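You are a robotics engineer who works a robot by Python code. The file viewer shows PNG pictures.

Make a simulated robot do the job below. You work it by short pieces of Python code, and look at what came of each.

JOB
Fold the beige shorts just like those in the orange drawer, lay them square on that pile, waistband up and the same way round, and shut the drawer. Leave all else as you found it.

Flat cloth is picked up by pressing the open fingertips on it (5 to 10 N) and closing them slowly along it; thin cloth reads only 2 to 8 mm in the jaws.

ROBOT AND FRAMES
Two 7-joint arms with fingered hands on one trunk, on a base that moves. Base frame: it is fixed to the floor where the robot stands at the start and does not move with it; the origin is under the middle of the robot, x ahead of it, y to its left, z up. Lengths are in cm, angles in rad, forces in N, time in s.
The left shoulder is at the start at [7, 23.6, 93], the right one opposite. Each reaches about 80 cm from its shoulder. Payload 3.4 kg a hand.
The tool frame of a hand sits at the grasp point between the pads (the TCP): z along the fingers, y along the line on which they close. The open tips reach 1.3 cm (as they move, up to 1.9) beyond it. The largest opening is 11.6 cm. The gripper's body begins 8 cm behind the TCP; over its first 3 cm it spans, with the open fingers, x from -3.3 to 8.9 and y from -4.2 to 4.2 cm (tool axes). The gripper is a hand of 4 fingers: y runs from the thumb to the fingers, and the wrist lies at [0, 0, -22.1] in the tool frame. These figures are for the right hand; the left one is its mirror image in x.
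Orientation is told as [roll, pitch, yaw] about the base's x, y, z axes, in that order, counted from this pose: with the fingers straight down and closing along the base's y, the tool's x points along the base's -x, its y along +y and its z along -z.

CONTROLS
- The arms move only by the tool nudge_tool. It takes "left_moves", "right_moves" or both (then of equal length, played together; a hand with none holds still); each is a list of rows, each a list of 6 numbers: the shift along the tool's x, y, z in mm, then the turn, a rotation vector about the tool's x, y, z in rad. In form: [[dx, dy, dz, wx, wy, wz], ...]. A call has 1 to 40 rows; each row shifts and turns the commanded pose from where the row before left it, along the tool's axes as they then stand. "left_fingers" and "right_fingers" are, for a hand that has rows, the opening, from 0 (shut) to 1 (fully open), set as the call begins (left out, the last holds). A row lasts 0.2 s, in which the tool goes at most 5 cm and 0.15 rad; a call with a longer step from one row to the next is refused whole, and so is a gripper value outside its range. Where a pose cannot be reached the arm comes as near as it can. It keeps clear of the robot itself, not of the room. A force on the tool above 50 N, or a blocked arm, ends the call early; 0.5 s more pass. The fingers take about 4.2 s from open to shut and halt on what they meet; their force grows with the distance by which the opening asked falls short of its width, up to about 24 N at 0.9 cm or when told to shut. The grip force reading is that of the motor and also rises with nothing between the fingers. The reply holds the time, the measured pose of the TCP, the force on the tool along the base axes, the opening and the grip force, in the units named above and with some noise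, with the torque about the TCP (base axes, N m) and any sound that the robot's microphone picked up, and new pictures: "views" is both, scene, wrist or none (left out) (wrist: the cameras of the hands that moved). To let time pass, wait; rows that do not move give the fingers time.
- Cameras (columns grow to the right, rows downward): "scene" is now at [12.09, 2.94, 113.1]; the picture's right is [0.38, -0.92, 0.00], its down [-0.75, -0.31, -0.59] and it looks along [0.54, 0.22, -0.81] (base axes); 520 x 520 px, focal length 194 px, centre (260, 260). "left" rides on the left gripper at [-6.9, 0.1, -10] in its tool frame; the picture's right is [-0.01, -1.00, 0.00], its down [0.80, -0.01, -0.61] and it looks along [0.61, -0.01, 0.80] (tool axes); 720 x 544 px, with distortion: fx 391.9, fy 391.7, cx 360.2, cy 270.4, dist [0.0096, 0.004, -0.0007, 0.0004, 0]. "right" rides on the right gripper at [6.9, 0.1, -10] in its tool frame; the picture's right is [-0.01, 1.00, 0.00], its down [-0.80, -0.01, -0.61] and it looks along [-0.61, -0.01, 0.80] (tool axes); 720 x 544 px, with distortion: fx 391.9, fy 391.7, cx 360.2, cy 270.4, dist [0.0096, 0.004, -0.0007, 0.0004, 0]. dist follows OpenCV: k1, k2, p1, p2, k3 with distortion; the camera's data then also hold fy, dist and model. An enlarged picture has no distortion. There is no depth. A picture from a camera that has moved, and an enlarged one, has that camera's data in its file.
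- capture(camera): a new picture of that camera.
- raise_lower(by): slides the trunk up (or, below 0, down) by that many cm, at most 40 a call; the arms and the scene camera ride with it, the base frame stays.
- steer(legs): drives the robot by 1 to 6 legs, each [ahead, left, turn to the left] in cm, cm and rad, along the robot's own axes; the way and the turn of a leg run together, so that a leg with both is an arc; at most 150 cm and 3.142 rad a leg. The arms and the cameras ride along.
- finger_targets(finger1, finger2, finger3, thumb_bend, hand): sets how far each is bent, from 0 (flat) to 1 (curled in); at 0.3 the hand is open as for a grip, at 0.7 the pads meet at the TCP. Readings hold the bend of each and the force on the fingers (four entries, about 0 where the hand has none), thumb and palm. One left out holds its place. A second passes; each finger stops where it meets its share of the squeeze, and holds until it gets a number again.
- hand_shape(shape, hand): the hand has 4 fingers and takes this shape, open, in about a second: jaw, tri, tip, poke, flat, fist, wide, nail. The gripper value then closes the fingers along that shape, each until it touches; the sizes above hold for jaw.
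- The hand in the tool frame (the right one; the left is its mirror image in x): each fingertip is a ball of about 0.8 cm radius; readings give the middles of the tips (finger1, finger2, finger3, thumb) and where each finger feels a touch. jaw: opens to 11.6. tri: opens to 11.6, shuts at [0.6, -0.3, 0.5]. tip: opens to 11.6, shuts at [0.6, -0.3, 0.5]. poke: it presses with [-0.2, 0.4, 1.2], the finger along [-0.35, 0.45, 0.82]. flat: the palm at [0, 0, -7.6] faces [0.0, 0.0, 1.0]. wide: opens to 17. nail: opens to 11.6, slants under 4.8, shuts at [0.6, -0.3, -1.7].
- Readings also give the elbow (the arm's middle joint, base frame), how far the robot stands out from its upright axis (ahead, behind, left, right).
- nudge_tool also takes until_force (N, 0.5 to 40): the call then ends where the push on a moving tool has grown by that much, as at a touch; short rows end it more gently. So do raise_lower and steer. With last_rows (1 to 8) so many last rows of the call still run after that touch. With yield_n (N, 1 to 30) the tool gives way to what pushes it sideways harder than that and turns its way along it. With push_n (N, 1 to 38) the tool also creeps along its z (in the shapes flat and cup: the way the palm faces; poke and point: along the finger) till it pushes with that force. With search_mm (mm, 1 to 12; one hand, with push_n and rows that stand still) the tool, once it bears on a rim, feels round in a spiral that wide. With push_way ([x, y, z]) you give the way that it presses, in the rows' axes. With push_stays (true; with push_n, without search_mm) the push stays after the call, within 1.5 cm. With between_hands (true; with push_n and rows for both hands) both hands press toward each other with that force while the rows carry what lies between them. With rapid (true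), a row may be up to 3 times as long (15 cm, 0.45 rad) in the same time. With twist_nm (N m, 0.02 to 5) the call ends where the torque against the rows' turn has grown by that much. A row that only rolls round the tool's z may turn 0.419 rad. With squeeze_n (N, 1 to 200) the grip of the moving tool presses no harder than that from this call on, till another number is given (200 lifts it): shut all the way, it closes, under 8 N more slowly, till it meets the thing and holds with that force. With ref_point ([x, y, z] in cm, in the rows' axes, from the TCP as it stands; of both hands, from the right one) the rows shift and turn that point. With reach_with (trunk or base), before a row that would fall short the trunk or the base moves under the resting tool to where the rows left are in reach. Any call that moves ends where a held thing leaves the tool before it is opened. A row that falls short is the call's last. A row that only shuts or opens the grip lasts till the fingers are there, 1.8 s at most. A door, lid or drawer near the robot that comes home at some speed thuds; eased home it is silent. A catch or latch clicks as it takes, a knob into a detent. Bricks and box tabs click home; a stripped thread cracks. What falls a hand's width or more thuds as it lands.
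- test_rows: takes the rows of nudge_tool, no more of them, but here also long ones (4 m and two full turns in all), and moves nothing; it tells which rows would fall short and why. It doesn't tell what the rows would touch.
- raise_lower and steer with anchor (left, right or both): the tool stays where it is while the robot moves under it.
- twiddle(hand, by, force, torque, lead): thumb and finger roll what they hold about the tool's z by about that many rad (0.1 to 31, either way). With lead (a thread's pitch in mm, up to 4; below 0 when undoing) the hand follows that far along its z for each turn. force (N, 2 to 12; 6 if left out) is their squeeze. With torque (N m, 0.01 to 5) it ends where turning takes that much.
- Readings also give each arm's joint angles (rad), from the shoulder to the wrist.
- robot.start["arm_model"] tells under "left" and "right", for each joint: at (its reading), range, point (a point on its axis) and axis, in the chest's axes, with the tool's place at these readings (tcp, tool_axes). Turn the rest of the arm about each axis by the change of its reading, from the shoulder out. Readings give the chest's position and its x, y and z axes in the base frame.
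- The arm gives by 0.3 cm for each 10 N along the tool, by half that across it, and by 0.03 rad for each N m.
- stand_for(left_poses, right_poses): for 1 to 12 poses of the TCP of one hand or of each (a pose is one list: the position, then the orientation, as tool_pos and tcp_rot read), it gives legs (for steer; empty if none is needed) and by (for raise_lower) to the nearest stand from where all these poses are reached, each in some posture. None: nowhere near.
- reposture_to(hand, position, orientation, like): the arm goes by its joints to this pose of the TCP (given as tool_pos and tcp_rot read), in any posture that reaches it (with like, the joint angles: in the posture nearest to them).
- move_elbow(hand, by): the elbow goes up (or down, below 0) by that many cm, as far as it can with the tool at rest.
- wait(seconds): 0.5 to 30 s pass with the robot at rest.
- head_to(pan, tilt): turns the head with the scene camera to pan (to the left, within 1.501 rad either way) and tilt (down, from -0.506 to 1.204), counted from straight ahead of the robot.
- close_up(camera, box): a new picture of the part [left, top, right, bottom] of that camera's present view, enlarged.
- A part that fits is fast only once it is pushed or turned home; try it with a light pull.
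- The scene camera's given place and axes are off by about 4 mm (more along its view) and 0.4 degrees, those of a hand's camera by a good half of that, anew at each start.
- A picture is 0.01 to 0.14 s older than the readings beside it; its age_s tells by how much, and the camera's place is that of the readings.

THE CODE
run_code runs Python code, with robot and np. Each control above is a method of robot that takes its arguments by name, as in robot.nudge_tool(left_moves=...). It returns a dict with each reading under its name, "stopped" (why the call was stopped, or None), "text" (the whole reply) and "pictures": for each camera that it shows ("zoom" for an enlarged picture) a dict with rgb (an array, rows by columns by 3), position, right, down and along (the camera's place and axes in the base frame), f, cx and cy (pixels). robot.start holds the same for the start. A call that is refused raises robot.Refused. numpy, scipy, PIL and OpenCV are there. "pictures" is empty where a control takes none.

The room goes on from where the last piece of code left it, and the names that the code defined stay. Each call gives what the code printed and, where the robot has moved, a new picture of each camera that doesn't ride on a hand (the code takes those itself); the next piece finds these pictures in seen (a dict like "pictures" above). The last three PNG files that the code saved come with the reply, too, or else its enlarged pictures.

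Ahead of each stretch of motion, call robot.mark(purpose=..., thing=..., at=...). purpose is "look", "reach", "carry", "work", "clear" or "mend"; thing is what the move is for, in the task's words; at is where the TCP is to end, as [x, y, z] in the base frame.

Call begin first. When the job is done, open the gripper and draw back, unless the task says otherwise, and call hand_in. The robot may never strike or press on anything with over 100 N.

Request:
begin()

```text
The code runs in /workdir/runs/start0.
clock: 0.0
left_tool_pos: [35.34, 32.29, 85.51]
left_tcp_rot: [-0.005, 0.009, 0.0]
left_contact_force: [0.0, 0.0, 0.0]
left_ft_torque: [0.0, 0.0, 0.0]
left_grip_width: 11.59
left_gripper_force: 0.0
left_shape: jaw
left_bend: [0.3, 0.3, 0.3, 0.3]
left_finger forces: [0.0, 0.0, 0.0, 0.0, 0.0, 0.0]
left_fingertips: [[-1.87, 6.62, 0.53], [1.84, 6.66, 0.56], [1.93, -6.66, 0.48], [-1.98, -6.66, 0.52]]
left_joint angles: [2.735, 1.36, -2.304, 2.129, 1.977, -1.815, 2.307]
left_elbow: [11.9, 49.9, 99.4]
right_tool_pos: [34.49, -4.63, 75.94]
right_tcp_rot: [-0.002, 0.0, 0.0]
right_contact_force: [0.0, 0.0, 0.0]
right_ft_torque: [0.0, 0.0, 0.0]
right_grip_width: 11.59
right_gripper_force: 0.0
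right_shape: jaw
right_bend: [0.3, 0.3, 0.3, 0.3]
right_finger forces: [0.2, 0.0, 0.1, 0.0, 0.0, 0.0]
right_fingertips: [[1.87, 6.59, 0.53], [-1.91, 6.68, 0.47], [-1.86, -6.59, 0.49], [1.91, -6.66, 0.45]]
right_joint angles: [1.595, 0.524, -1.422, 2.108, 1.67, -1.698, 0.023]
right_elbow: [32.1, -34.8, 94.0]
trunk travel left (down, up): [-43.6, 50.4]
robot x, y, heading: [-0.21, 0.07, 0.0]
stands out: [45.0, 26.0, 57.0, 41.0]
chest position: [0.2, 0.09, 92.97]
chest axes: [[1.0, 0.0, -0.0022], [0.0, 1.0, -0.001], [0.0022, 0.001, 1.0]]
head pan, tilt: [0.391, 0.941]
at 0 s; pictures: scene
```

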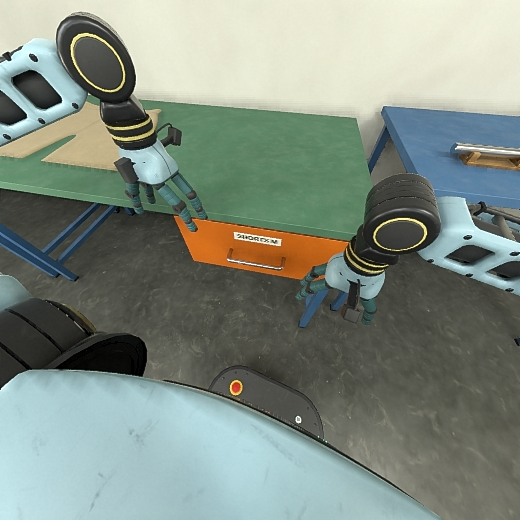

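```python
import numpy as np, cv2
from PIL import Image
print(robot.start.keys())
print({k:v for k,v in robot.start['pictures']['scene'].items() if k!='rgb'})
print(robot.start['arm_model'])
def save(p,name,scale=1):
    im=Image.fromarray(p['rgb'])
    if scale!=1: im=im.resize((int(im.width*scale),int(im.height*scale)),Image.LANCZOS)
    im.save(name)
r=robot.capture(camera='left'); L0=r['pictures']['left']; save(L0,'l0.png')
r=robot.capture(camera='right'); R0=r['pictures']['right']; save(R0,'r0.png')
r=robot.close_up(camera='scene',box=[0,60,260,320]); Z0=r['pictures']['zoom']; save(Z0,'z0.png')
print({k:v for k,v in Z0.items() if k!='rgb'}, Z0['rgb'].shape)
print({k:v for k,v in L0.items() if k!='rgb'})
```

```text
dict_keys(['stopped', 'text', 'clock', 'left_tool_pos', 'left_tcp_rot', 'left_contact_force', 'left_ft_torque', 'left_grip_width', 'left_gripper_force', 'left_shape', 'left_bend', 'left_finger forces', 'left_fingertips', 'left_joint angles', 'left_elbow', 'right_tool_pos', 'right_tcp_rot', 'right_contact_force', 'right_ft_torque', 'right_grip_width', 'right_gripper_force', 'right_shape', 'right_bend', 'right_finger forces', 'right_fingertips', 'right_joint angles', 'right_elbow', 'trunk travel left (down, up)', 'robot x, y, heading', 'stands out', 'chest position', 'chest axes', 'head pan, tilt', 'pictures', 'arm_model'])
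{'position': array([ 12.09,   2.94, 113.1 ]), 'right': array([ 3.812e-01, -9.245e-01,  1.000e-04]), 'down': array([-0.7479, -0.3084, -0.5879]), 'along': array([ 0.5435,  0.224 , -0.809 ]), 'f': 194.0, 'cx': 260.0, 'cy': 260.0, 'age_s': 0.043}
{'left': {'at': [2.73545, 1.35926, -2.30349, 2.12983, 1.97728, -1.81497, 2.3075], 'range': [[-1.15192, 2.96706], [-0.40143, 2.56563], [-2.56563, 2.56563], [0.03491, 2.51327], [-2.86234, 2.86234], [-2.00713, 2.00713], [-3.00197, 3.00197]], 'point': [[6.8, 16.83, 0.04], [6.8, 23.52, 0.05], [7.48, 31.54, 1.64], [11.64, 49.8, 6.52], [20.2, 45.62, 9.94], [35.06, 32.18, 14.9], [35.03, 32.16, 9.4]], 'axis': [[0.0, -1.0, -0.001], [-0.9195, -0.0004, 0.3931], [-0.0826, -0.9775, -0.1941], [0.4264, 0.1414, -0.8934], [-0.7198, 0.6512, -0.2405], [-0.6717, -0.7408, 0.0047], [0.0041, 0.0027, 1.0]], 'slides': [False, False, False, False, False, False, False], 'tcp': [34.97, 32.12, -7.24], 'tool_axes': [[-1.0, -0.0002, 0.0041], [-0.0002, 1.0, -0.0027], [-0.0041, -0.0027, -1.0]]}, 'right': {'at': [1.59506, 0.5236, -1.42175, 2.10818, 1.66993, -1.69821, 0.02217], 'range': [[-1.15192, 2.96706], [-0.40143, 2.56563], [-2.56563, 2.56563], [0.03491, 2.51327], [-2.86234, 2.86234], [-2.00713, 2.00713], [-3.00197, 3.00197]], 'point': [[6.8, -17.01, 0.01], [6.8, -23.7, 0.0], [13.9, -27.8, 0.18], [31.88, -34.92, 1.08], [34.52, -25.26, 2.61], [34.07, -4.8, 5.26], [34.09, -4.79, -0.24]], 'axis': [[0.0, -1.0, -0.001], [0.0264, 0.001, -0.9997], [0.8658, -0.4999, 0.0224], [-0.1003, -0.1295, 0.9865], [-0.0219, 0.9915, 0.128], [0.9998, 0.0216, 0.0042], [0.0041, 0.0011, -1.0]], 'slides': [False, False, False, False, False, False, False], 'tcp': [34.16, -4.78, -16.89], 'tool_axes': [[-1.0, 0.0007, -0.0041], [0.0006, 1.0, 0.0011], [0.0041, 0.0011, -1.0]]}}
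{'position': array([ 12.09,   2.94, 113.1 ]), 'right': array([ 3.812e-01, -9.245e-01,  1.000e-04]), 'down': array([-0.7479, -0.3084, -0.5879]), 'along': array([ 0.5435,  0.224 , -0.809 ]), 'f': 388.1, 'cx': 520.0, 'cy': 400.0, 'age_s': 0.043} (520, 520, 3)
{'position': array([42.23, 32.41, 95.41]), 'right': array([ 0.0096, -0.9999,  0.0051]), 'down': array([-0.7902, -0.0045,  0.6127]), 'along': array([-0.6127, -0.0099, -0.7902]), 'f': 391.9, 'cx': 360.2, 'cy': 270.4, 'fy': 391.7, 'dist': array([ 0.0096,  0.004 , -0.0007,  0.0004,  0.    ]), 'model': 'radial', 'age_s': 0.035}
at 0 s; pictures: l0.png, r0.png, z0.png
```

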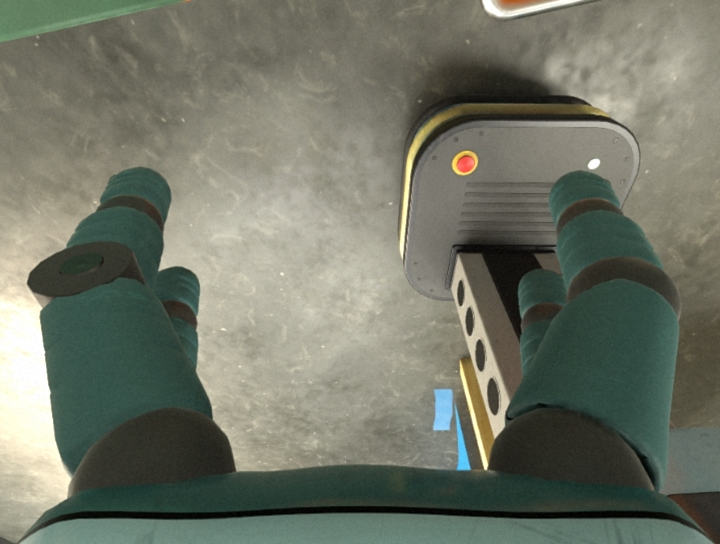

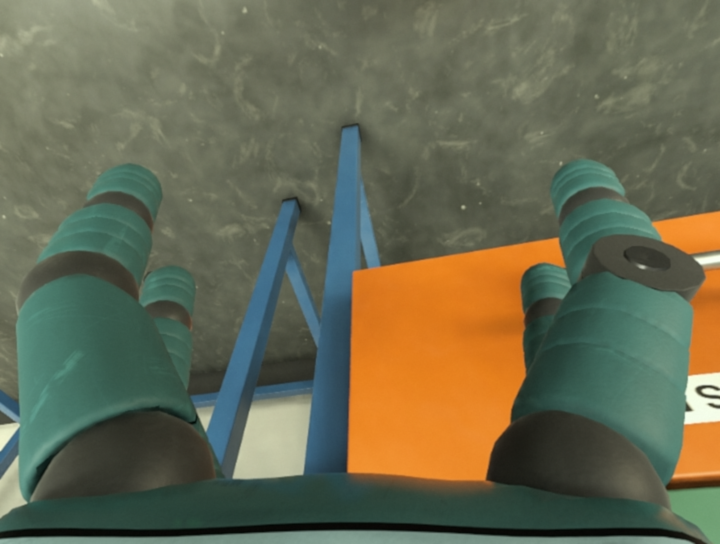

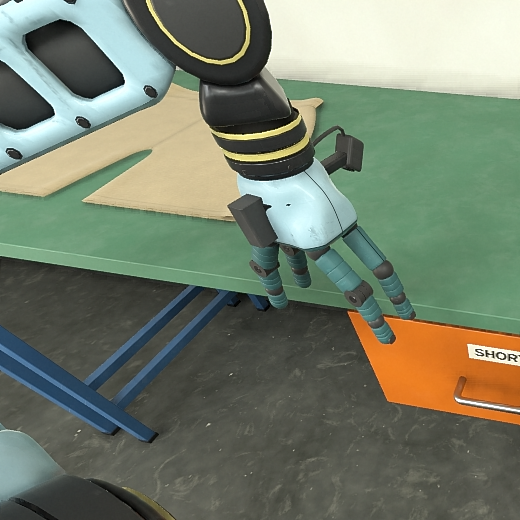

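```python
def ray(p,u,v):
    if 'dist' in p and p.get('dist') is not None:
        K=np.array([[p['f'],0,p['cx']],[0,p.get('fy',p['f']),p['cy']],[0,0,1]])
        xy=cv2.undistortPoints(np.array([[[u,v]]],dtype=np.float64),K,np.array(p['dist'],float))[0,0]
    else:
        xy=[(u-p['cx'])/p['f'],(v-p['cy'])/p['f']]
    d=np.array(p['along'])+xy[0]*np.array(p['right'])+xy[1]*np.array(p['down'])
    return np.array(p['position'],float), d/np.linalg.norm(d)
def onz(p,u,v,z):
    o,d=ray(p,u,v); return o+d*(z-o[2])/d[2]
def tri(*obs):
    A=np.zeros((3,3));b=np.zeros(3);rs=[]
    for p,u,v in obs:
        o,d=ray(p,u,v); M=np.eye(3)-np.outer(d,d); A+=M;b+=M@o; rs.append((o,M))
    X=np.linalg.solve(A,b)
    return X,[round(float(np.linalg.norm(M@(X-o))),2) for o,M in rs]
def proj(p,X):
    X=np.atleast_2d(np.array(X,float))-p['position']
    c=np.stack([X@p['right'],X@p['down'],X@p['along']],1)
    x=c[:,0]/c[:,2];y=c[:,1]/c[:,2]
    if 'dist' in p and p.get('dist') is not None:
        k1,k2,p1,p2,k3=p['dist'];r2=x*x+y*y;f=1+k1*r2+k2*r2**2+k3*r2**3
        x,y=x*f+2*p1*x*y+p2*(r2+2*x*x), y*f+p1*(r2+2*y*y)+2*p2*x*y
    return np.stack([p['f']*x+p['cx'],p.get('fy',p['f'])*y+p['cy']],1)
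np.set_printoptions(precision=2,suppress=True,linewidth=150)
S0=robot.start['pictures']['scene']
Z1=robot.close_up(camera='scene',box=[165,180,365,380])['pictures']['zoom']; save(Z1,'z1.png',2)
Z2=robot.close_up(camera='scene',box=[215,215,300,300])['pictures']['zoom']; save(Z2,'z2.png',2)
Z3=robot.close_up(camera='scene',box=[330,70,520,260])['pictures']['zoom']; save(Z3,'z3.png',1.5)
```

```text
at 0 s; pictures: z1.png, z2.png, z3.png
```

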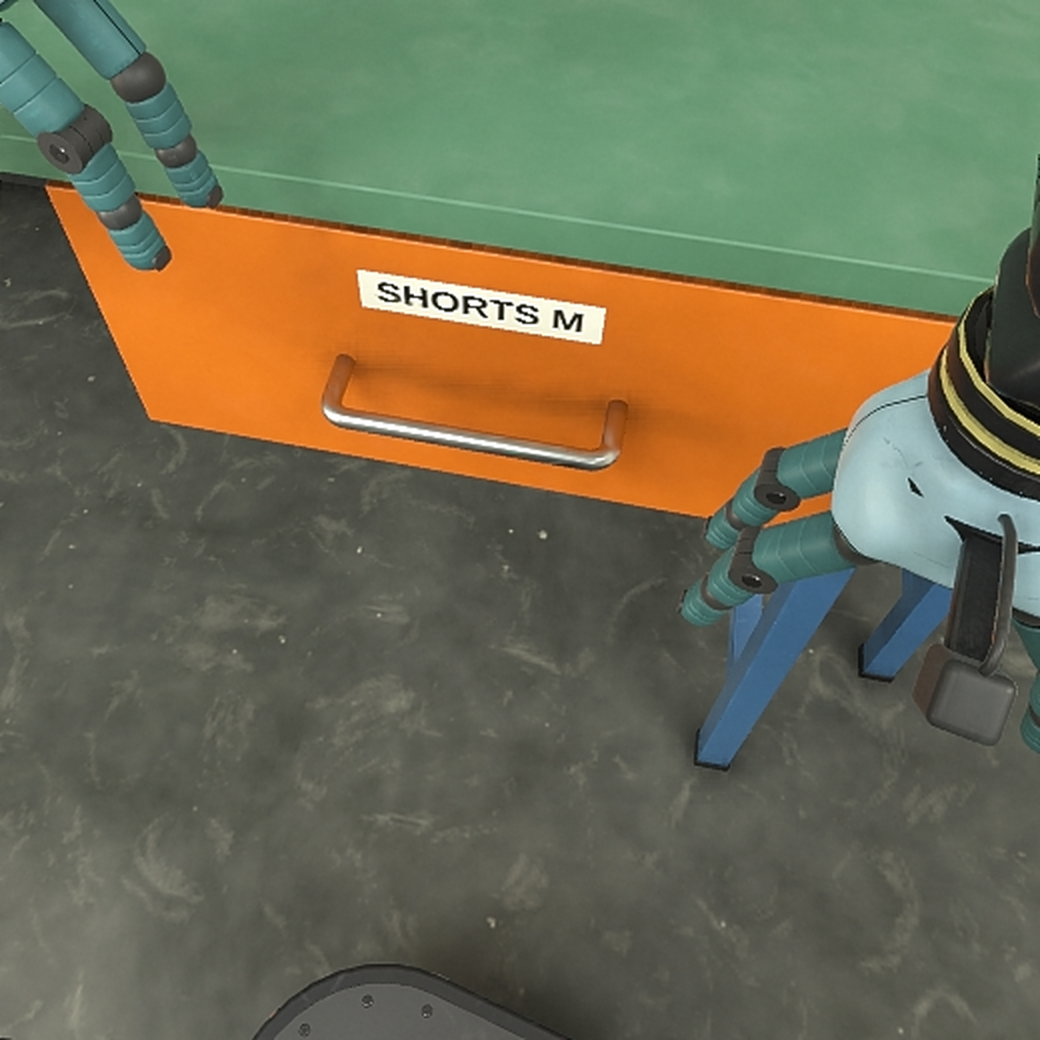

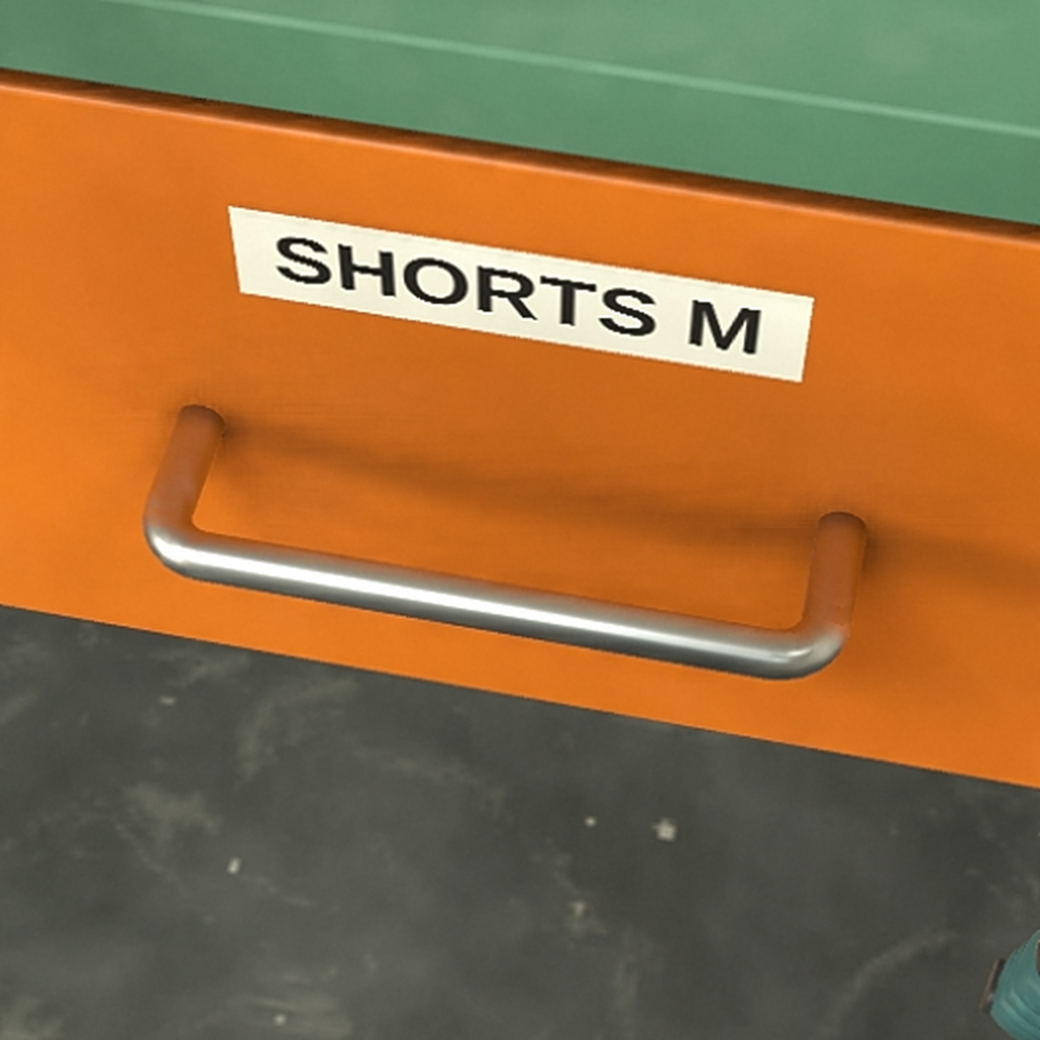

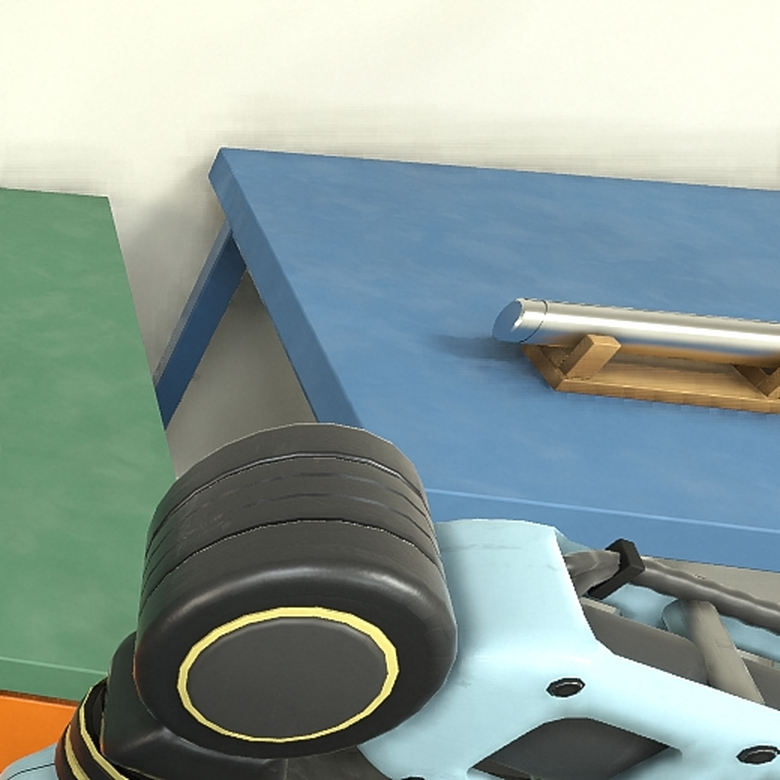

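```python
print('foot',tri((R0,350,125),(Z1,712/2,768/2)), onz(R0,350,125,0), onz(Z1,712/2,768/2,0))
print('handle left corner',tri((L0,495,10),(Z2,172/2,548/2)))
# direction of table edge
for z in [70,72,75]:
    a=onz(Z1,0,137/2,z); b=onz(Z1,990/2,283/2,z); print(z,a,b,np.arctan2(*(a-b)[[1,0]])-np.pi/2)
# drawer bottom edge
for z in [45,48,50,52,55]:
    a=onz(Z1,152/2,420/2,z); b=onz(Z1,700/2,517/2,z); c=onz(R0,353,270,z); d=onz(R0,720,211,z)
    u=(a-b)/np.linalg.norm(a-b); n=np.array([u[1],-u[0],0])
    print(z,a,b,c,d,n@a,n@b,n@c,n@d,np.arctan2(n[1],n[0]))
ZL=robot.close_up(camera='left',box=[440,0,640,150])['pictures']['zoom']; save(ZL,'zl.png')
ZR=robot.close_up(camera='right',box=[520,180,720,544])['pictures']['zoom']; save(ZR,'zr.png')
```

```text
foot (array([ 59.62,  -7.82, -18.74]), [0.11, 0.11]) [53.95 -7.19  0.  ] [52.79 -6.35  0.  ]
handle left corner (array([39.97, 24.16, 66.73]), [0.18, 0.18])
70 [49.67 53.73 70.  ] [60.97 -8.24 70.  ] 0.18028719896700074
72 [47.92 51.38 72.  ] [58.7  -7.73 72.  ] 0.18028719896700074
75 [45.31 47.84 75.  ] [55.3  -6.95 75.  ] 0.18028719896700052
45 [46.61 47.94 45.  ] [54.97  3.28 45.  ] [58.82 -5.92 45.  ] [50.56 37.04 45.  ] 54.6377299208038 54.6377299208038 56.72674162292196 56.50627373372841 0.18502685943479696
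48 [45.09 45.96 48.  ] [53.08  3.27 48.  ] [56.53 -5.83 48.  ] [48.87 33.99 48.  ] 52.778117147218516 52.778117147218516 54.4954736796573 54.29114546024365 0.18502685943479666
50 [44.08 44.64 50.  ] [51.82  3.26 50.  ] [55.01 -5.76 50.  ] [47.75 31.95 50.  ] 51.538375298161654 51.53837529816166 53.00796171748086 52.81439327792048 0.1850268594347969
52 [43.07 43.31 52.  ] [50.56  3.25 52.  ] [53.48 -5.7  52.  ] [46.63 29.92 52.  ] 50.2986334491048 50.2986334491048 51.52044975530442 51.337641095597306 0.18502685943479677
55 [41.54 41.33 55.  ] [48.67  3.23 55.  ] [51.19 -5.61 55.  ] [44.95 26.87 55.  ] 48.439020675519515 48.439020675519515 49.28918181203975 49.12251282211255 0.18502685943479674
at 0 s; pictures: zl.png, zr.png
```

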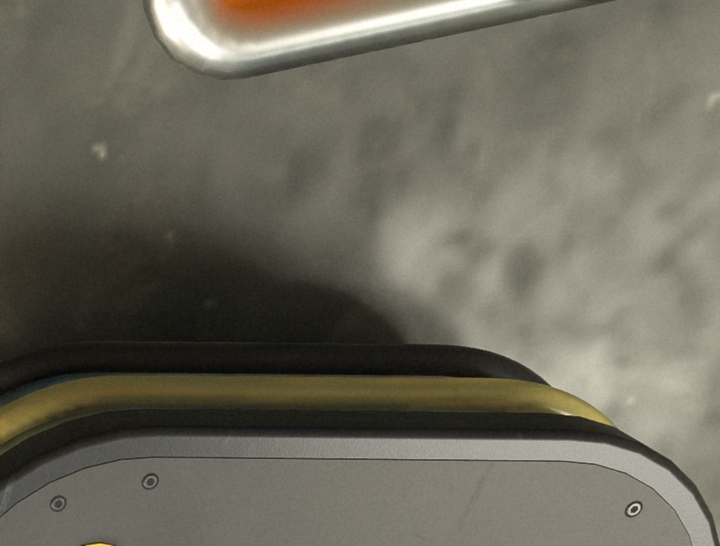

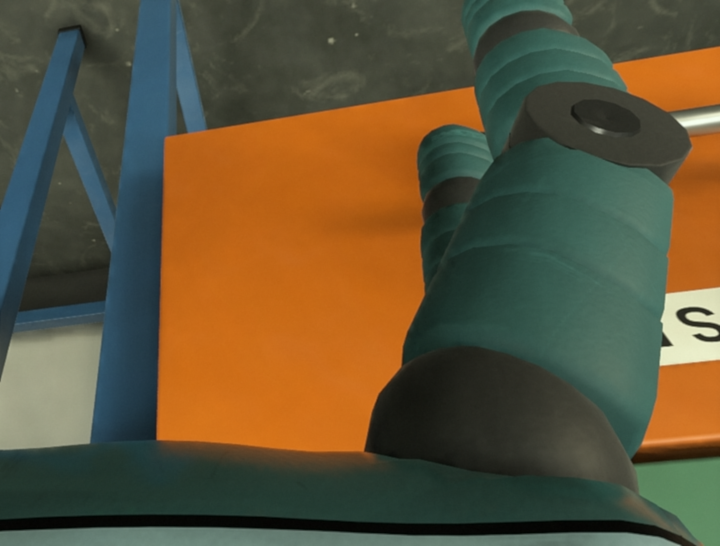

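```python
TH=0.183
def NT(th=None):
    th=TH if th is None else th
    return np.array([np.cos(th),np.sin(th),0]),np.array([-np.sin(th),np.cos(th),0])
N,T=NT()
def toT(X):
    X=np.array(X,float); return np.stack([X@N,X@T,X[...,2]],-1)
def frT(n,t,z): return n*N+t*T+np.array([0,0,z])
def line2(*obs):
    A=[];b=[]
    for p,u,v in obs:
        o,d=ray(p,u,v); o=toT(o);d=toT(d)
        m=np.array([d[2],-d[0]]);m/=np.linalg.norm(m); A.append(m);b.append(m@o[[0,2]])
    s=np.linalg.lstsq(np.array(A),np.array(b),rcond=None)[0]
    return s,np.array(A)@s-b
def onn(p,u,v,n):
    o,d=ray(p,u,v); return toT(o+d*(n-o@N)/(d@N))
print('bottom',line2((Z1,76,210),(Z1,350,258.5),(R0,353,270),(R0,719,211)))
print('label bottom',line2((Z2,120,146),(Z2,401,190.5),(ZR,719,288),(ZR,668,294)))
print('label top',line2((Z2,114.5,103),(Z2,407,148.5),(ZR,719,361),(ZR,662,365)))
print('handle',line2((Z2,150,288),(Z2,350,321),(ZR,715,118),(ZL,350,40)))
print('handle',line2((Z2,150,288),(Z2,350,321),(ZR,715,118)))
print('table lower edge',line2((Z2,100,45),(Z2,500,110),(ZR,715,459),(ZR,650,462)))
print('table edge L', [toT(onz(L0,u,v,z)) for z in (72,75,78) for u,v in ((0,41),(185,1))])
```

```text
bottom (array([44.36, 61.54]), array([-0.03,  0.03,  0.08, -0.08]))
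label bottom (array([47.32, 72.14]), array([-0.01,  0.01, -0.01,  0.01]))
label top (array([47.55, 74.71]), array([ 0.  , -0.  ,  0.02, -0.02]))
handle (array([43.36, 67.08]), array([-0.15, -0.06,  0.18,  0.04]))
handle (array([42.24, 68.57]), array([-0.04,  0.04, -0.  ]))
table lower edge (array([48.03, 77.51]), array([ 0.11, -0.1 ,  0.03, -0.03]))
table edge L [array([47.41, 42.81, 72.  ]), array([47.47, 32.77, 72.  ]), array([47.41, 40.42, 75.  ]), array([47.46, 31.67, 75.  ]), array([47.41, 38.03, 78.  ]), array([47.45, 30.57, 78.  ])]
at 0 s; pictures: none, as the robot has not moved
```

```python
for nm,p,u,v in [('top edge',Z1,250,105),('top edge',Z1,0,68.5),('dr TL',Z1,23,92),('dr BL',Z1,76,210),('postL',Z2,101,210),('postR',Z2,421,264),('dr BR',R0,353,270),('labTL',Z2,114.5,103),('labTR',Z2,407,148.5)]:
    print(nm,onn(p,u,v,47.44))
for u,v in [(86,274),(402,326),(244,302)]:
    print([toT(onz(Z2,u,v,z)) for z in (66,66.8,67.5)])
for nm,p,u,v in [('far R corner',S0,356,118),('far',S0,170,102),('hem1',Z0,83,201),('crotch',Z0,152,150),('hem2',Z0,45,195),('waist far',Z0,324,100),('near',Z0,235,220),('far',Z0,175,86)]:
    print(nm,toT(onz(p,u,v,81)))
```

```text
top edge [47.44  7.79 80.41]
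top edge [47.44 33.37 80.43]
dr TL [47.44 31.96 77.64]
dr BL [47.44 32.24 56.51]
postL [47.44 17.01 66.88]
postR [47.44  0.85 66.84]
dr BR [ 47.44 -14.4   57.53]
labTL [47.44 15.4  74.83]
labTR [47.44  2.26 74.82]
[array([44.07, 16.86, 66.  ]), array([43.53, 16.59, 66.8 ]), array([43.06, 16.35, 67.5 ])]
[array([44.24,  1.24, 66.  ]), array([43.7 ,  1.23, 66.8 ]), array([43.23,  1.23, 67.5 ])]
[array([44.04,  8.9 , 66.  ]), array([43.5 ,  8.77, 66.8 ]), array([43.03,  8.64, 67.5 ])]
far R corner [118.97 -19.7   81.  ]
far [121.68  69.84  81.  ]
hem1 [59.75 83.45 81.  ]
crotch [78.74 86.97 81.  ]
hem2 [60.09 91.29 81.  ]
waist far [110.43  68.1   81.  ]
near [59.73 55.59 81.  ]
far [111.77 109.13  81.  ]
at 0 s; pictures: none, as the robot has not moved
```

```python
print('estop',tri((S0,236,387),(L0,464,162)))
print('btn',tri((S0,298,419),(L0,594,163)))
zb=tri((S0,298,419),(L0,594,163))[0][2]
for u,v in [(520,118),(520,103),(457,252),(560,252),(412,200),(640,160)]:
    print((u,v),onz(L0,u,v,zb))
from scipy.spatial.transform import Rotation as Rot
R0m=np.diag([-1.,1,-1])
def rpy2R(r): return Rot.from_euler('xyz',r).as_matrix()@R0m
def R2rpy(R): return Rot.from_matrix(R@R0m.T).as_euler('xyz')
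def Rzy(z,y):
    z=np.array(z,float);z/=np.linalg.norm(z);y=np.array(y,float);y=y-z*(y@z);y/=np.linalg.norm(y)
    return np.stack([np.cross(y,z),y,z],1)
UP=np.array([0,0,1.])
def mkrows(p0,Ra,way,step=4.0,ang=0.14,nmin=1):
    rows=[];p=np.array(p0,float);R=Ra.copy()
    for w in way:
        p1,R1=np.array(w[0],float),w[1]
        if R1 is None: R1=R
        rv=Rot.from_matrix(R.T@R1).as_rotvec()
        n=w[2] if len(w)>2 else max(nmin,int(np.ceil(max(np.linalg.norm(p1-p)/step,np.linalg.norm(rv)/ang))))
        d=(p1-p)/n
        for i in range(n):
            rows.append([float(x) for x in list(R.T@d*10)+list(rv/n)])
            R=R@Rot.from_rotvec(rv/n).as_matrix()
        p=p1
    return rows
st=robot.start
def pose(h,s=None):
    s=s or st
    return np.array(s[h+'_tool_pos'],float),rpy2R(s[h+'_tcp_rot'])
for h in ('right','left'):
  for pit in (0.3,0.6):
    z=N*np.cos(pit)-UP*np.sin(pit)
    for sg in (1,-1):
        R=Rzy(z,sg*UP)
        ps=[list(frT(n,8.9,66.8))+list(R2rpy(R)) for n in (44,30,15,5)]
        try:
            r=robot.stand_for(**{h+'_poses':[[float(x) for x in q] for q in ps]}); print(h,pit,sg,r['text'])
        except Exception as e: print(e)
```

```text
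estop (array([12.95, 12.66, 24.78]), [0.52, 0.52])
btn (array([ 12.84, -11.78,  24.73]), [0.53, 0.53])
(520, 118) [21.35  3.87 24.73]
(520, 103) [23.84  4.53 24.73]
(457, 252) [-7.33 10.24 24.73]
(560, 252) [ -7.21 -12.42  24.73]
(412, 200) [ 5.33 21.32 24.73]
(640, 160) [ 13.8  -20.49  24.73]
right 0.3 1 legs: [[-15.0, 0.0, 0.0], [0.0, 0.0, 0.262]]
by: 0.0
right 0.3 -1 legs: [[-15.0, 0.0, 0.0], [0.0, 0.0, 0.262]]
by: 0.0
right 0.6 1 legs: [[-15.0, 15.0, 0.0]]
by: 10.0
right 0.6 -1 legs: [[-15.0, 15.0, 0.0]]
by: 10.0
left 0.3 1 legs: [[0.0, -15.0, 0.0]]
by: 10.0
left 0.3 -1 legs: [[7.5, -7.5, 0.0]]
by: 10.0
left 0.6 1 legs: [[-15.0, 0.0, 0.0]]
by: 10.0
left 0.6 -1 legs: [[7.5, -7.5, 0.0]]
by: 10.0
at 0 s; pictures: scene
```

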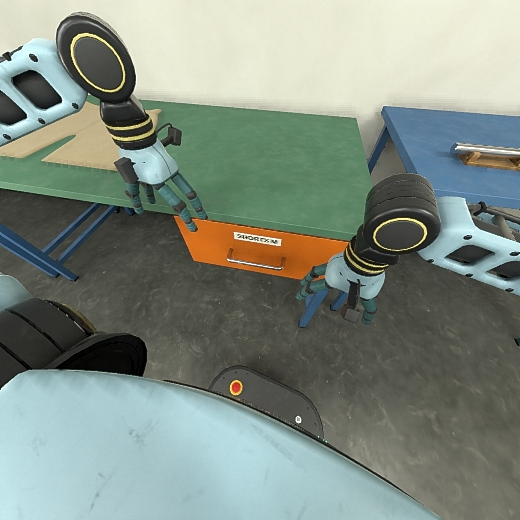

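```python
from scipy.optimize import least_squares
AM=robot.start['arm_model']
def fk(h,q,full=False):
    m=AM[h];R=np.eye(3);t=np.zeros(3);pts=[]
    for i in range(7):
        p=np.array(m['point'][i]);a=np.array(m['axis'][i]);a=a/np.linalg.norm(a)
        pts.append(R@p+t)
        Ri=Rot.from_rotvec(a*(q[i]-m['at'][i])).as_matrix()
        t=R@(p-Ri@p)+t;R=R@Ri
    P=R@np.array(m['tcp'])+t; RR=R@np.array(m['tool_axes']).T
    return (P,RR,np.array(pts)) if full else (P,RR)
def ik(h,P,R,q0,w=0.3):
    rg=np.array(AM[h]['range']);lo=rg[:,0]+0.05;hi=rg[:,1]-0.05
    q0=np.clip(np.array(q0,float),lo+1e-3,hi-1e-3)
    def f(q):
        p,r=fk(h,q); return np.r_[p-P,30*Rot.from_matrix(r@R.T).as_rotvec(),w*(q-q0)]
    s=least_squares(f,q0,bounds=(lo,hi),max_nfev=60); e=f(s.x)
    return s.x,np.linalg.norm(e[:3]),np.linalg.norm(e[3:6])/30
def Rz(a): return Rot.from_rotvec([0,0,a]).as_matrix()
def simpath(h,stand,way,q0,verbose=True):
    # stand: n,t,chest z,heading (base frame); way: list of (P,R) base frame
    C=frT(stand[0],stand[1],stand[2]);Rc=Rz(stand[3]);q=np.array(q0,float)
    p,R=fk(h,q);R=Rot.from_matrix(R).as_matrix();out=[]
    for P1,R1 in way:
        P1=Rc.T@(P1-C);R1=Rc.T@R1;rv=Rot.from_matrix(R.T@R1).as_rotvec()
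        n=max(1,int(max(np.linalg.norm(P1-p)/6,np.linalg.norm(rv)/0.25)));me=0
        for i in range(1,n+1):
            q,e,ea=ik(h,p+(P1-p)*i/n,R@Rot.from_rotvec(rv*i/n).as_matrix(),q);me=max(me,e,ea*30)
        p,R=P1,R1
        el=toT(C+Rc@fk(h,q,True)[2][3]);out.append((q,me,el))
        if verbose: print('  q',q,'err %.2f'%me,'elbow',el)
    return out
qR=st['right_joint angles'];qL=st['left_joint angles']
for stand in [(-22,15,93,TH),(-25,25,93,TH),(-20,30,93,TH)]:
  for sg in (1,-1):
    pit=0.35;R=Rzy(N*np.cos(pit)-UP*np.sin(pit),sg*UP)
    print(stand,sg)
    simpath('right',stand,[(frT(n,8.9,66.8),R) for n in (36,44,25,10,5)],qR)
```

```text
(-22, 15, 93, 0.183) 1
  q [ 0.97  0.52 -1.52  1.83 -0.23 -1.31  1.58] err 0.00 elbow [  5.68 -19.72  78.91]
  q [ 1.04  0.4  -1.48  1.5  -0.15 -1.09  1.55] err 0.00 elbow [  7.69 -16.74  80.06]
  q [ 0.86  0.59 -1.62  2.17 -0.39 -1.6   1.6 ] err 0.00 elbow [  3.17 -21.46  77.02]
  q [ 0.61  0.53 -1.86  2.42 -0.8  -1.96  1.53] err 0.00 elbow [ -1.44 -20.02  72.06]
  q [ 0.37  0.52 -1.87  2.43 -1.07 -1.96  1.42] err 0.00 elbow [ -6.84 -19.79  69.27]
(-22, 15, 93, 0.183) -1
  q [ 1.76  0.2  -2.39  1.83  0.24 -1.31 -0.81] err 0.00 elbow [ 11.89 -12.28  96.07]
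  q [ 1.71  0.15 -2.38  1.5   0.27 -1.06 -0.88] err 0.00 elbow [ 12.15 -10.89  94.79]
  q [ 1.74  0.18 -2.39  2.17  0.23 -1.67 -0.72] err 0.00 elbow [ 12.02 -11.7   95.46]
  q [ 1.85 -0.35 -2.42  2.43  0.71 -1.96 -0.15] err 0.86 elbow [ 9.42  2.49 97.99]
  q [ 1.84 -0.35 -2.34  2.46  0.79 -1.96 -0.17] err 3.48 elbow [ 9.4   2.64 97.71]
(-25, 25, 93, 0.183) 1
  q [ 0.89  0.79 -1.37  1.87 -0.21 -1.05  1.53] err 0.00 elbow [ -1.29 -16.11  80.08]
  q [ 0.99  0.62 -1.36  1.51 -0.13 -0.86  1.48] err 0.00 elbow [  2.14 -12.3   80.46]
  q [ 0.75  0.96 -1.44  2.25 -0.38 -1.28  1.6 ] err 0.00 elbow [ -5.56 -19.42  80.08]
  q [ 0.41  0.97 -1.63  2.46 -0.9  -1.57  1.66] err 2.46 elbow [-11.22 -19.7   76.69]
  q [ 0.22  0.95 -1.69  2.46 -1.15 -1.64  1.65] err 3.07 elbow [-14.52 -19.32  75.19]
(-25, 25, 93, 0.183) -1
  q [ 1.72  0.57 -2.37  1.87 -0.01 -1.12 -0.92] err 0.00 elbow [  5.88 -11.88  94.67]
  q [ 1.67  0.45 -2.33  1.51  0.06 -0.89 -0.94] err 0.00 elbow [ 7.4  -8.71 93.64]
  q [ 1.72  0.67 -2.45  2.25 -0.11 -1.45 -0.9 ] err 0.00 elbow [  4.46 -14.23  94.25]
  q [ 1.26  0.67 -2.43  2.46 -0.52 -1.96 -1.04] err 2.45 elbow [  2.68 -14.17  84.03]
  q [ 0.8   0.79 -2.24  2.46 -0.93 -1.96 -1.29] err 3.07 elbow [ -4.44 -16.61  77.32]
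(-20, 30, 93, 0.183) 1
  q [ 0.85  1.04 -1.41  2.09 -0.27 -1.04  1.63] err 0.00 elbow [ -0.66 -15.83  82.56]
  q [ 0.95  0.87 -1.39  1.77 -0.17 -0.89  1.56] err 0.00 elbow [  3.2  -12.83  81.99]
  q [ 0.7   1.22 -1.52  2.43 -0.5  -1.24  1.73] err 0.00 elbow [ -5.35 -18.44  83.94]
  q [ 0.13  1.21 -1.61  2.46 -1.23 -1.49  1.87] err 3.96 elbow [-11.73 -18.22  80.65]
  q [-0.11  1.21 -1.62  2.46 -1.46 -1.57  1.89] err 3.78 elbow [-14.68 -18.25  80.71]
(-20, 30, 93, 0.183) -1
  q [ 1.76  0.81 -2.46  2.09 -0.17 -1.16 -0.93] err 0.00 elbow [  7.   -12.28  94.73]
  q [ 1.73  0.68 -2.39  1.77 -0.08 -0.95 -0.92] err 0.00 elbow [ 9.38 -9.31 94.57]
  q [ 1.66  1.   -2.52  2.43 -0.38 -1.42 -1.02] err 0.00 elbow [  3.06 -15.86  92.15]
  q [ 1.01  0.97 -2.52  2.46 -1.   -1.87 -1.09] err 3.96 elbow [ -0.16 -15.3   82.07]
  q [ 0.75  0.99 -2.5   2.46 -1.25 -1.96 -1.17] err 3.77 elbow [ -3.56 -15.54  79.36]
at 0 s; pictures: none, as the robot has not moved
```

```python
ZB=robot.close_up(camera='left',box=[380,290,720,544])['pictures']['zoom']; save(ZB,'zb.png',1.3)
print(onz(L0,443,410,0),onz(L0,300,465,0),onz(L0,690,440,0))
for stand in [(-30,20,93,TH),(-28,20,98,TH),(-30,15,93,TH)]:
    pit=0.35;R=Rzy(N*np.cos(pit)-UP*np.sin(pit),UP)
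    print(stand)
    simpath('right',stand,[(frT(n,8.9,66.8),R) for n in (36,44,25,10,5)],qR)
```

```text
[-106.82   -4.75    0.  ] [-154.84   60.08    0.  ] [-129.77 -121.35    0.  ]
(-30, 20, 93, 0.183)
  q [ 0.96  0.54 -1.37  1.59 -0.18 -1.02  1.49] err 0.00 elbow [ -2.51 -15.45  79.23]
  q [ 1.06  0.35 -1.35  1.15 -0.12 -0.78  1.45] err 0.00 elbow [  0.38 -10.38  80.54]
  q [ 0.83  0.72 -1.42  2.03 -0.3  -1.29  1.54] err 0.00 elbow [ -6.28 -19.48  78.15]
  q [ 0.63  0.81 -1.61  2.43 -0.62 -1.62  1.57] err 0.00 elbow [-10.92 -21.54  76.07]
  q [ 0.53  0.77 -1.71  2.46 -0.81 -1.73  1.56] err 0.81 elbow [-12.64 -20.76  74.2 ]
(-28, 20, 98, 0.183)
  q [ 0.85  0.53 -1.39  1.56 -0.32 -1.    1.59] err 0.00 elbow [ -1.97 -15.12  82.02]
  q [ 0.96  0.34 -1.37  1.13 -0.27 -0.77  1.57] err 0.00 elbow [  1.11 -10.16  83.28]
  q [ 0.71  0.7  -1.45  1.96 -0.45 -1.26  1.62] err 0.00 elbow [ -6.02 -19.06  80.99]
  q [ 0.5   0.79 -1.65  2.31 -0.78 -1.57  1.65] err 0.00 elbow [-11.29 -21.2   79.25]
  q [ 0.41  0.79 -1.75  2.37 -0.93 -1.66  1.65] err 0.00 elbow [-13.12 -21.21  78.4 ]
(-30, 15, 93, 0.183)
  q [ 1.01  0.4  -1.43  1.5  -0.18 -1.09  1.52] err 0.00 elbow [ -0.73 -16.64  79.29]
  q [ 1.1   0.2  -1.4   1.04 -0.12 -0.82  1.49] err 0.01 elbow [  1.37 -11.36  80.95]
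  q [ 0.89  0.54 -1.49  1.94 -0.29 -1.38  1.55] err 0.00 elbow [ -3.67 -20.38  77.58]
  q [ 0.72  0.58 -1.68  2.32 -0.57 -1.76  1.56] err 0.00 elbow [ -7.26 -21.38  74.53]
  q [ 0.66  0.55 -1.79  2.39 -0.7  -1.89  1.55] err 0.00 elbow [ -8.47 -20.67  73.11]
at 0 s; pictures: zb.png
```

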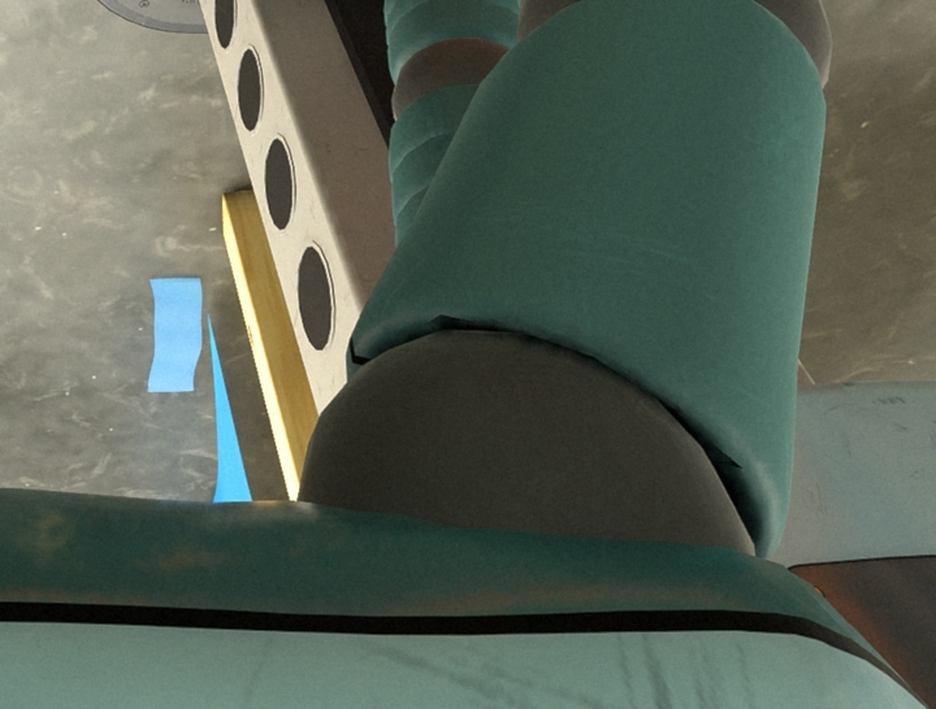

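```python
ZB2=robot.close_up(camera='left',box=[400,335,560,480])['pictures']['zoom']; save(ZB2,'zb.png',1.3)
print(onz(ZB,224/1.3,193/1.3,0),onz(ZB,252/1.3,190/1.3,0))
o,d=ray(ZB,290/1.3,500/1.3); 
for x in (-60,-66,-73,-80): print(o+d*(x-o[0])/d[0])
```

```text
[-73.13  -6.6    0.  ] [-72.5  -10.25   0.  ]
[-60.    -0.82  46.91]
[-66.    -2.77  44.06]
[-73.    -5.04  40.74]
[-80.    -7.32  37.42]
at 0 s; pictures: zb.png
```

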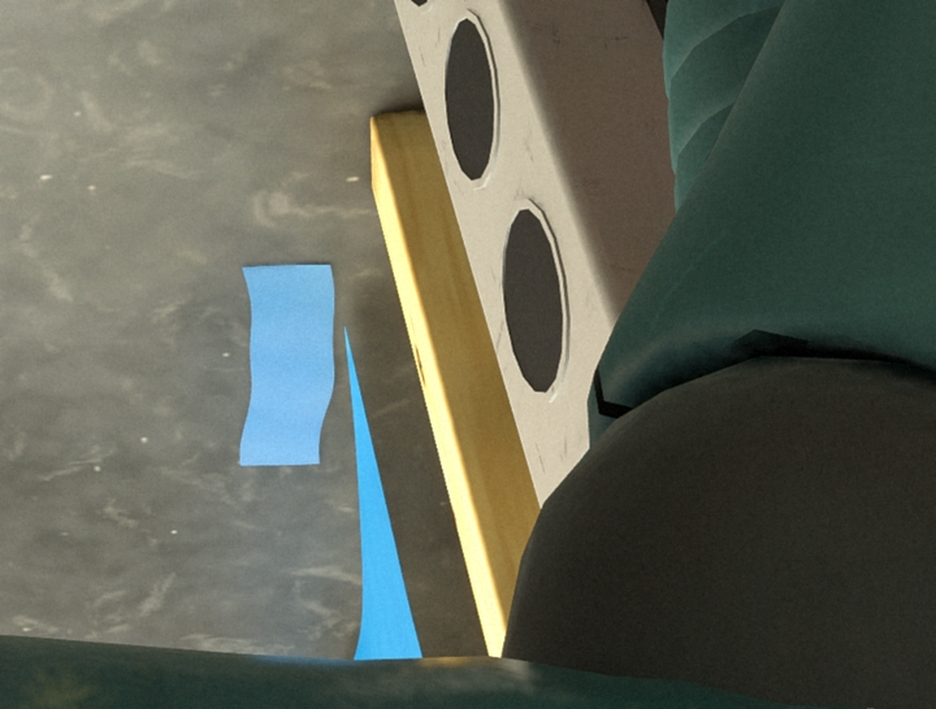

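```python
for stand in [(-15,38,103,TH),(-15,38,110,TH),(-18,32,108,TH),(-15,42,110,TH)]:
    pit=0.35;R=Rzy(N*np.cos(pit)-UP*np.sin(pit),UP)
    print(stand)
    simpath('right',stand,[(frT(n,8.9,66.8),R) for n in (35,44,25,10,3)],qR)
```

```text
(-15, 38, 103, 0.183)
  q [ 0.66  1.2  -1.57  1.97 -0.73 -0.91  2.07] err 0.08 elbow [ -0.49 -10.17  93.12]
  q [ 0.8   1.02 -1.53  1.68 -0.59 -0.74  2.  ] err 0.00 elbow [ 3.89 -7.49 91.38]
  q [ 0.53  1.35 -1.7   2.19 -0.95 -1.11  2.16] err 0.00 elbow [ -4.1  -11.76  95.24]
  q [ 0.26  1.42 -1.93  2.29 -1.34 -1.45  2.27] err 0.00 elbow [ -7.42 -12.29  96.06]
  q [ 0.12  1.36 -2.04  2.23 -1.5  -1.64  2.3 ] err 0.00 elbow [ -8.51 -11.9   94.67]
(-15, 38, 110, 0.183)
  q [ 0.52  1.03 -1.52  1.7  -0.9  -0.89  2.21] err 0.01 elbow [ 0.12 -7.7  95.76]
  q [ 0.66  0.86 -1.48  1.41 -0.82 -0.7   2.19] err 0.00 elbow [ 4.33 -4.46 94.29]
  q [ 0.37  1.16 -1.62  1.91 -1.06 -1.1   2.27] err 0.00 elbow [-3.38 -9.65 97.38]
  q [ 0.12  1.21 -1.79  2.   -1.33 -1.44  2.36] err 0.00 elbow [ -7.31 -10.33  97.81]
  q [-0.    1.17 -1.87  1.95 -1.44 -1.6   2.39] err 0.00 elbow [-9.06 -9.82 96.83]
(-18, 32, 108, 0.183)
  q [ 0.55  0.9  -1.45  1.72 -0.75 -0.92  1.99] err 0.01 elbow [ -0.76 -11.25  91.73]
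  q [ 0.69  0.72 -1.42  1.39 -0.66 -0.73  1.97] err 0.00 elbow [ 3.56 -7.49 91.  ]
  q [ 0.4   1.03 -1.54  1.96 -0.91 -1.13  2.05] err 0.00 elbow [ -4.64 -13.7   92.86]
  q [ 0.15  1.11 -1.72  2.11 -1.23 -1.43  2.14] err 0.00 elbow [ -9.42 -14.92  93.38]
  q [ 0.02  1.09 -1.82  2.08 -1.38 -1.58  2.17] err 0.00 elbow [-11.5  -14.6   92.78]
(-15, 42, 110, 0.183)
  q [ 0.54  1.11 -1.54  1.67 -0.97 -0.83  2.33] err 0.01 elbow [-0.51 -4.85 97.3 ]
  q [ 0.68  0.92 -1.5   1.37 -0.91 -0.64  2.33] err 0.00 elbow [ 3.78 -1.68 95.4 ]
  q [ 0.4   1.24 -1.65  1.87 -1.11 -1.05  2.4 ] err 0.00 elbow [-3.92 -6.67 99.33]
  q [ 0.15  1.3  -1.82  1.96 -1.36 -1.41  2.48] err 0.00 elbow [ -7.38  -7.3  100.  ]
  q [ 0.03  1.26 -1.9   1.91 -1.45 -1.58  2.5 ] err 0.00 elbow [-8.82 -6.85 98.92]
at 0 s; pictures: none, as the robot has not moved
```

```python
def upd(r):
    global st
    st=r; return r
def brief(r,hs=('left','right')):
    print('t',r['clock'],'stopped',r['stopped'],'base',r.get('robot x, y, heading'),'chest z',r['chest position'][2])
    for h in hs:
        print(' ',h,'ntz',toT(r[h+'_tool_pos']),'rot',r[h+'_tcp_rot'],'F',r[h+'_contact_force'],'w',r[h+'_grip_width'],'gf',r[h+'_gripper_force'],'q',np.array(r[h+'_joint angles']),'elb',toT(r[h+'_elbow']))
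def leg_to(n,t,hd,frm=None):
    x,y,a=frm or st['robot x, y, heading']; P=frT(n,t,0)
    d=Rz(a).T@np.array([P[0]-x,P[1]-y,0]); th=hd-a
    if abs(th)>1e-4:
        V=np.array([[np.sin(th),-(1-np.cos(th))],[1-np.cos(th),np.sin(th)]])/th; v=np.linalg.solve(V,d[:2])
    else: v=d[:2]
    return [float(v[0]),float(v[1]),float(th)]
def fl(x): return [float(v) for v in x]
robot.mark(purpose='reach',thing='orange drawer handle',at=fl(frT(44,8.9,66.8)))
lg=leg_to(-18,34,TH);print(lg)
r=upd(robot.steer(legs=[lg]));brief(r)
r=upd(robot.raise_lower(by=15));brief(r)
r=upd(robot.head_to(pan=-0.1,tilt=0.85));S1=r['pictures']['scene'];print(r['text'])
L1=robot.capture(camera='left')['pictures']['left'];save(L1,'l1.png')
save(S1,'s1.png',2)
```

```text
[-20.857729824666112, 32.1690419590175, 0.183]
t 2.8 stopped None base [-23.87, 30.08, 0.188] chest z 92.97
  left ntz [17.27 66.81 85.52] rot [-0.007, 0.009, 0.187] F [0.1, 0.0, 0.0] w 11.59 gf 0.1 q [ 2.73  1.36 -2.3   2.13  1.98 -1.82  2.31] elb [-6.26 84.35 99.4 ]
  right ntz [16.56 29.91 75.96] rot [-0.004, 0.0, 0.187] F [0.5, -0.3, -0.1] w 11.59 gf 0.1 q [ 1.59  0.52 -1.42  2.11  1.67 -1.7   0.02] elb [14.28 -0.3  94.  ]
t 5.4 stopped None base [-23.87, 30.08, 0.188] chest z 108.07
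  left ntz [ 17.33  66.83 100.5 ] rot [-0.005, 0.01, 0.187] F [-0.3, -0.3, -1.2] w 11.59 gf 0.1 q [ 2.72  1.36 -2.29  2.13  1.97 -1.82  2.31] elb [ -6.26  84.35 114.3 ]
  right ntz [16.6  29.87 90.9 ] rot [-0.002, 0.002, 0.185] F [0.3, -0.1, -0.7] w 11.59 gf 0.1 q [ 1.59  0.52 -1.42  2.11  1.67 -1.7   0.02] elb [ 14.28  -0.3  108.9 ]
clock: 6.7
left_tool_pos: [4.87, 68.8, 100.49]
left_tcp_rot: [-0.005, 0.009, 0.187]
left_contact_force: [-0.3, 0.0, -0.7]
left_ft_torque: [0.0, -0.05, 0.0]
left_grip_width: 11.59
left_gripper_force: 0.0
left_shape: jaw
left_bend: [0.3, 0.3, 0.3, 0.3]
left_finger forces: [0.0, 0.0, 0.1, 0.0, 0.0, 0.1]
left_fingertips: [[-1.87, 6.62, 0.53], [1.84, 6.66, 0.56], [1.93, -6.66, 0.48], [-1.98, -6.66, 0.52]]
left_joint angles: [2.723, 1.365, -2.293, 2.133, 1.974, -1.817, 2.309]
left_elbow: [-21.5, 81.8, 114.4]
right_tool_pos: [10.88, 32.38, 90.94]
right_tcp_rot: [-0.002, 0.002, 0.185]
right_contact_force: [0.2, -0.1, -0.4]
right_ft_torque: [0.0, 0.01, 0.0]
right_grip_width: 11.59
right_gripper_force: 0.0
right_shape: jaw
right_bend: [0.3, 0.3, 0.3, 0.3]
right_finger forces: [0.1, 0.0, 0.0, 0.0, 0.1, 0.1]
right_fingertips: [[1.87, 6.59, 0.53], [-1.91, 6.68, 0.47], [-1.86, -6.59, 0.49], [1.91, -6.66, 0.45]]
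right_joint angles: [1.588, 0.522, -1.419, 2.108, 1.665, -1.702, 0.023]
right_elbow: [14.1, 2.3, 109.0]
trunk travel left (down, up): [-58.6, 35.4]
robot x, y, heading: [-23.87, 30.08, 0.188]
stands out: [45.0, 26.0, 57.0, 41.0]
chest position: [-23.66, 30.67, 108.07]
chest axes: [[0.9827, 0.1851, -0.0022], [-0.1851, 0.9827, -0.001], [0.002, 0.0014, 1.0]]
head pan, tilt: [-0.099, 0.852]
at 7 s; pictures: scene, l1.png, s1.png
```

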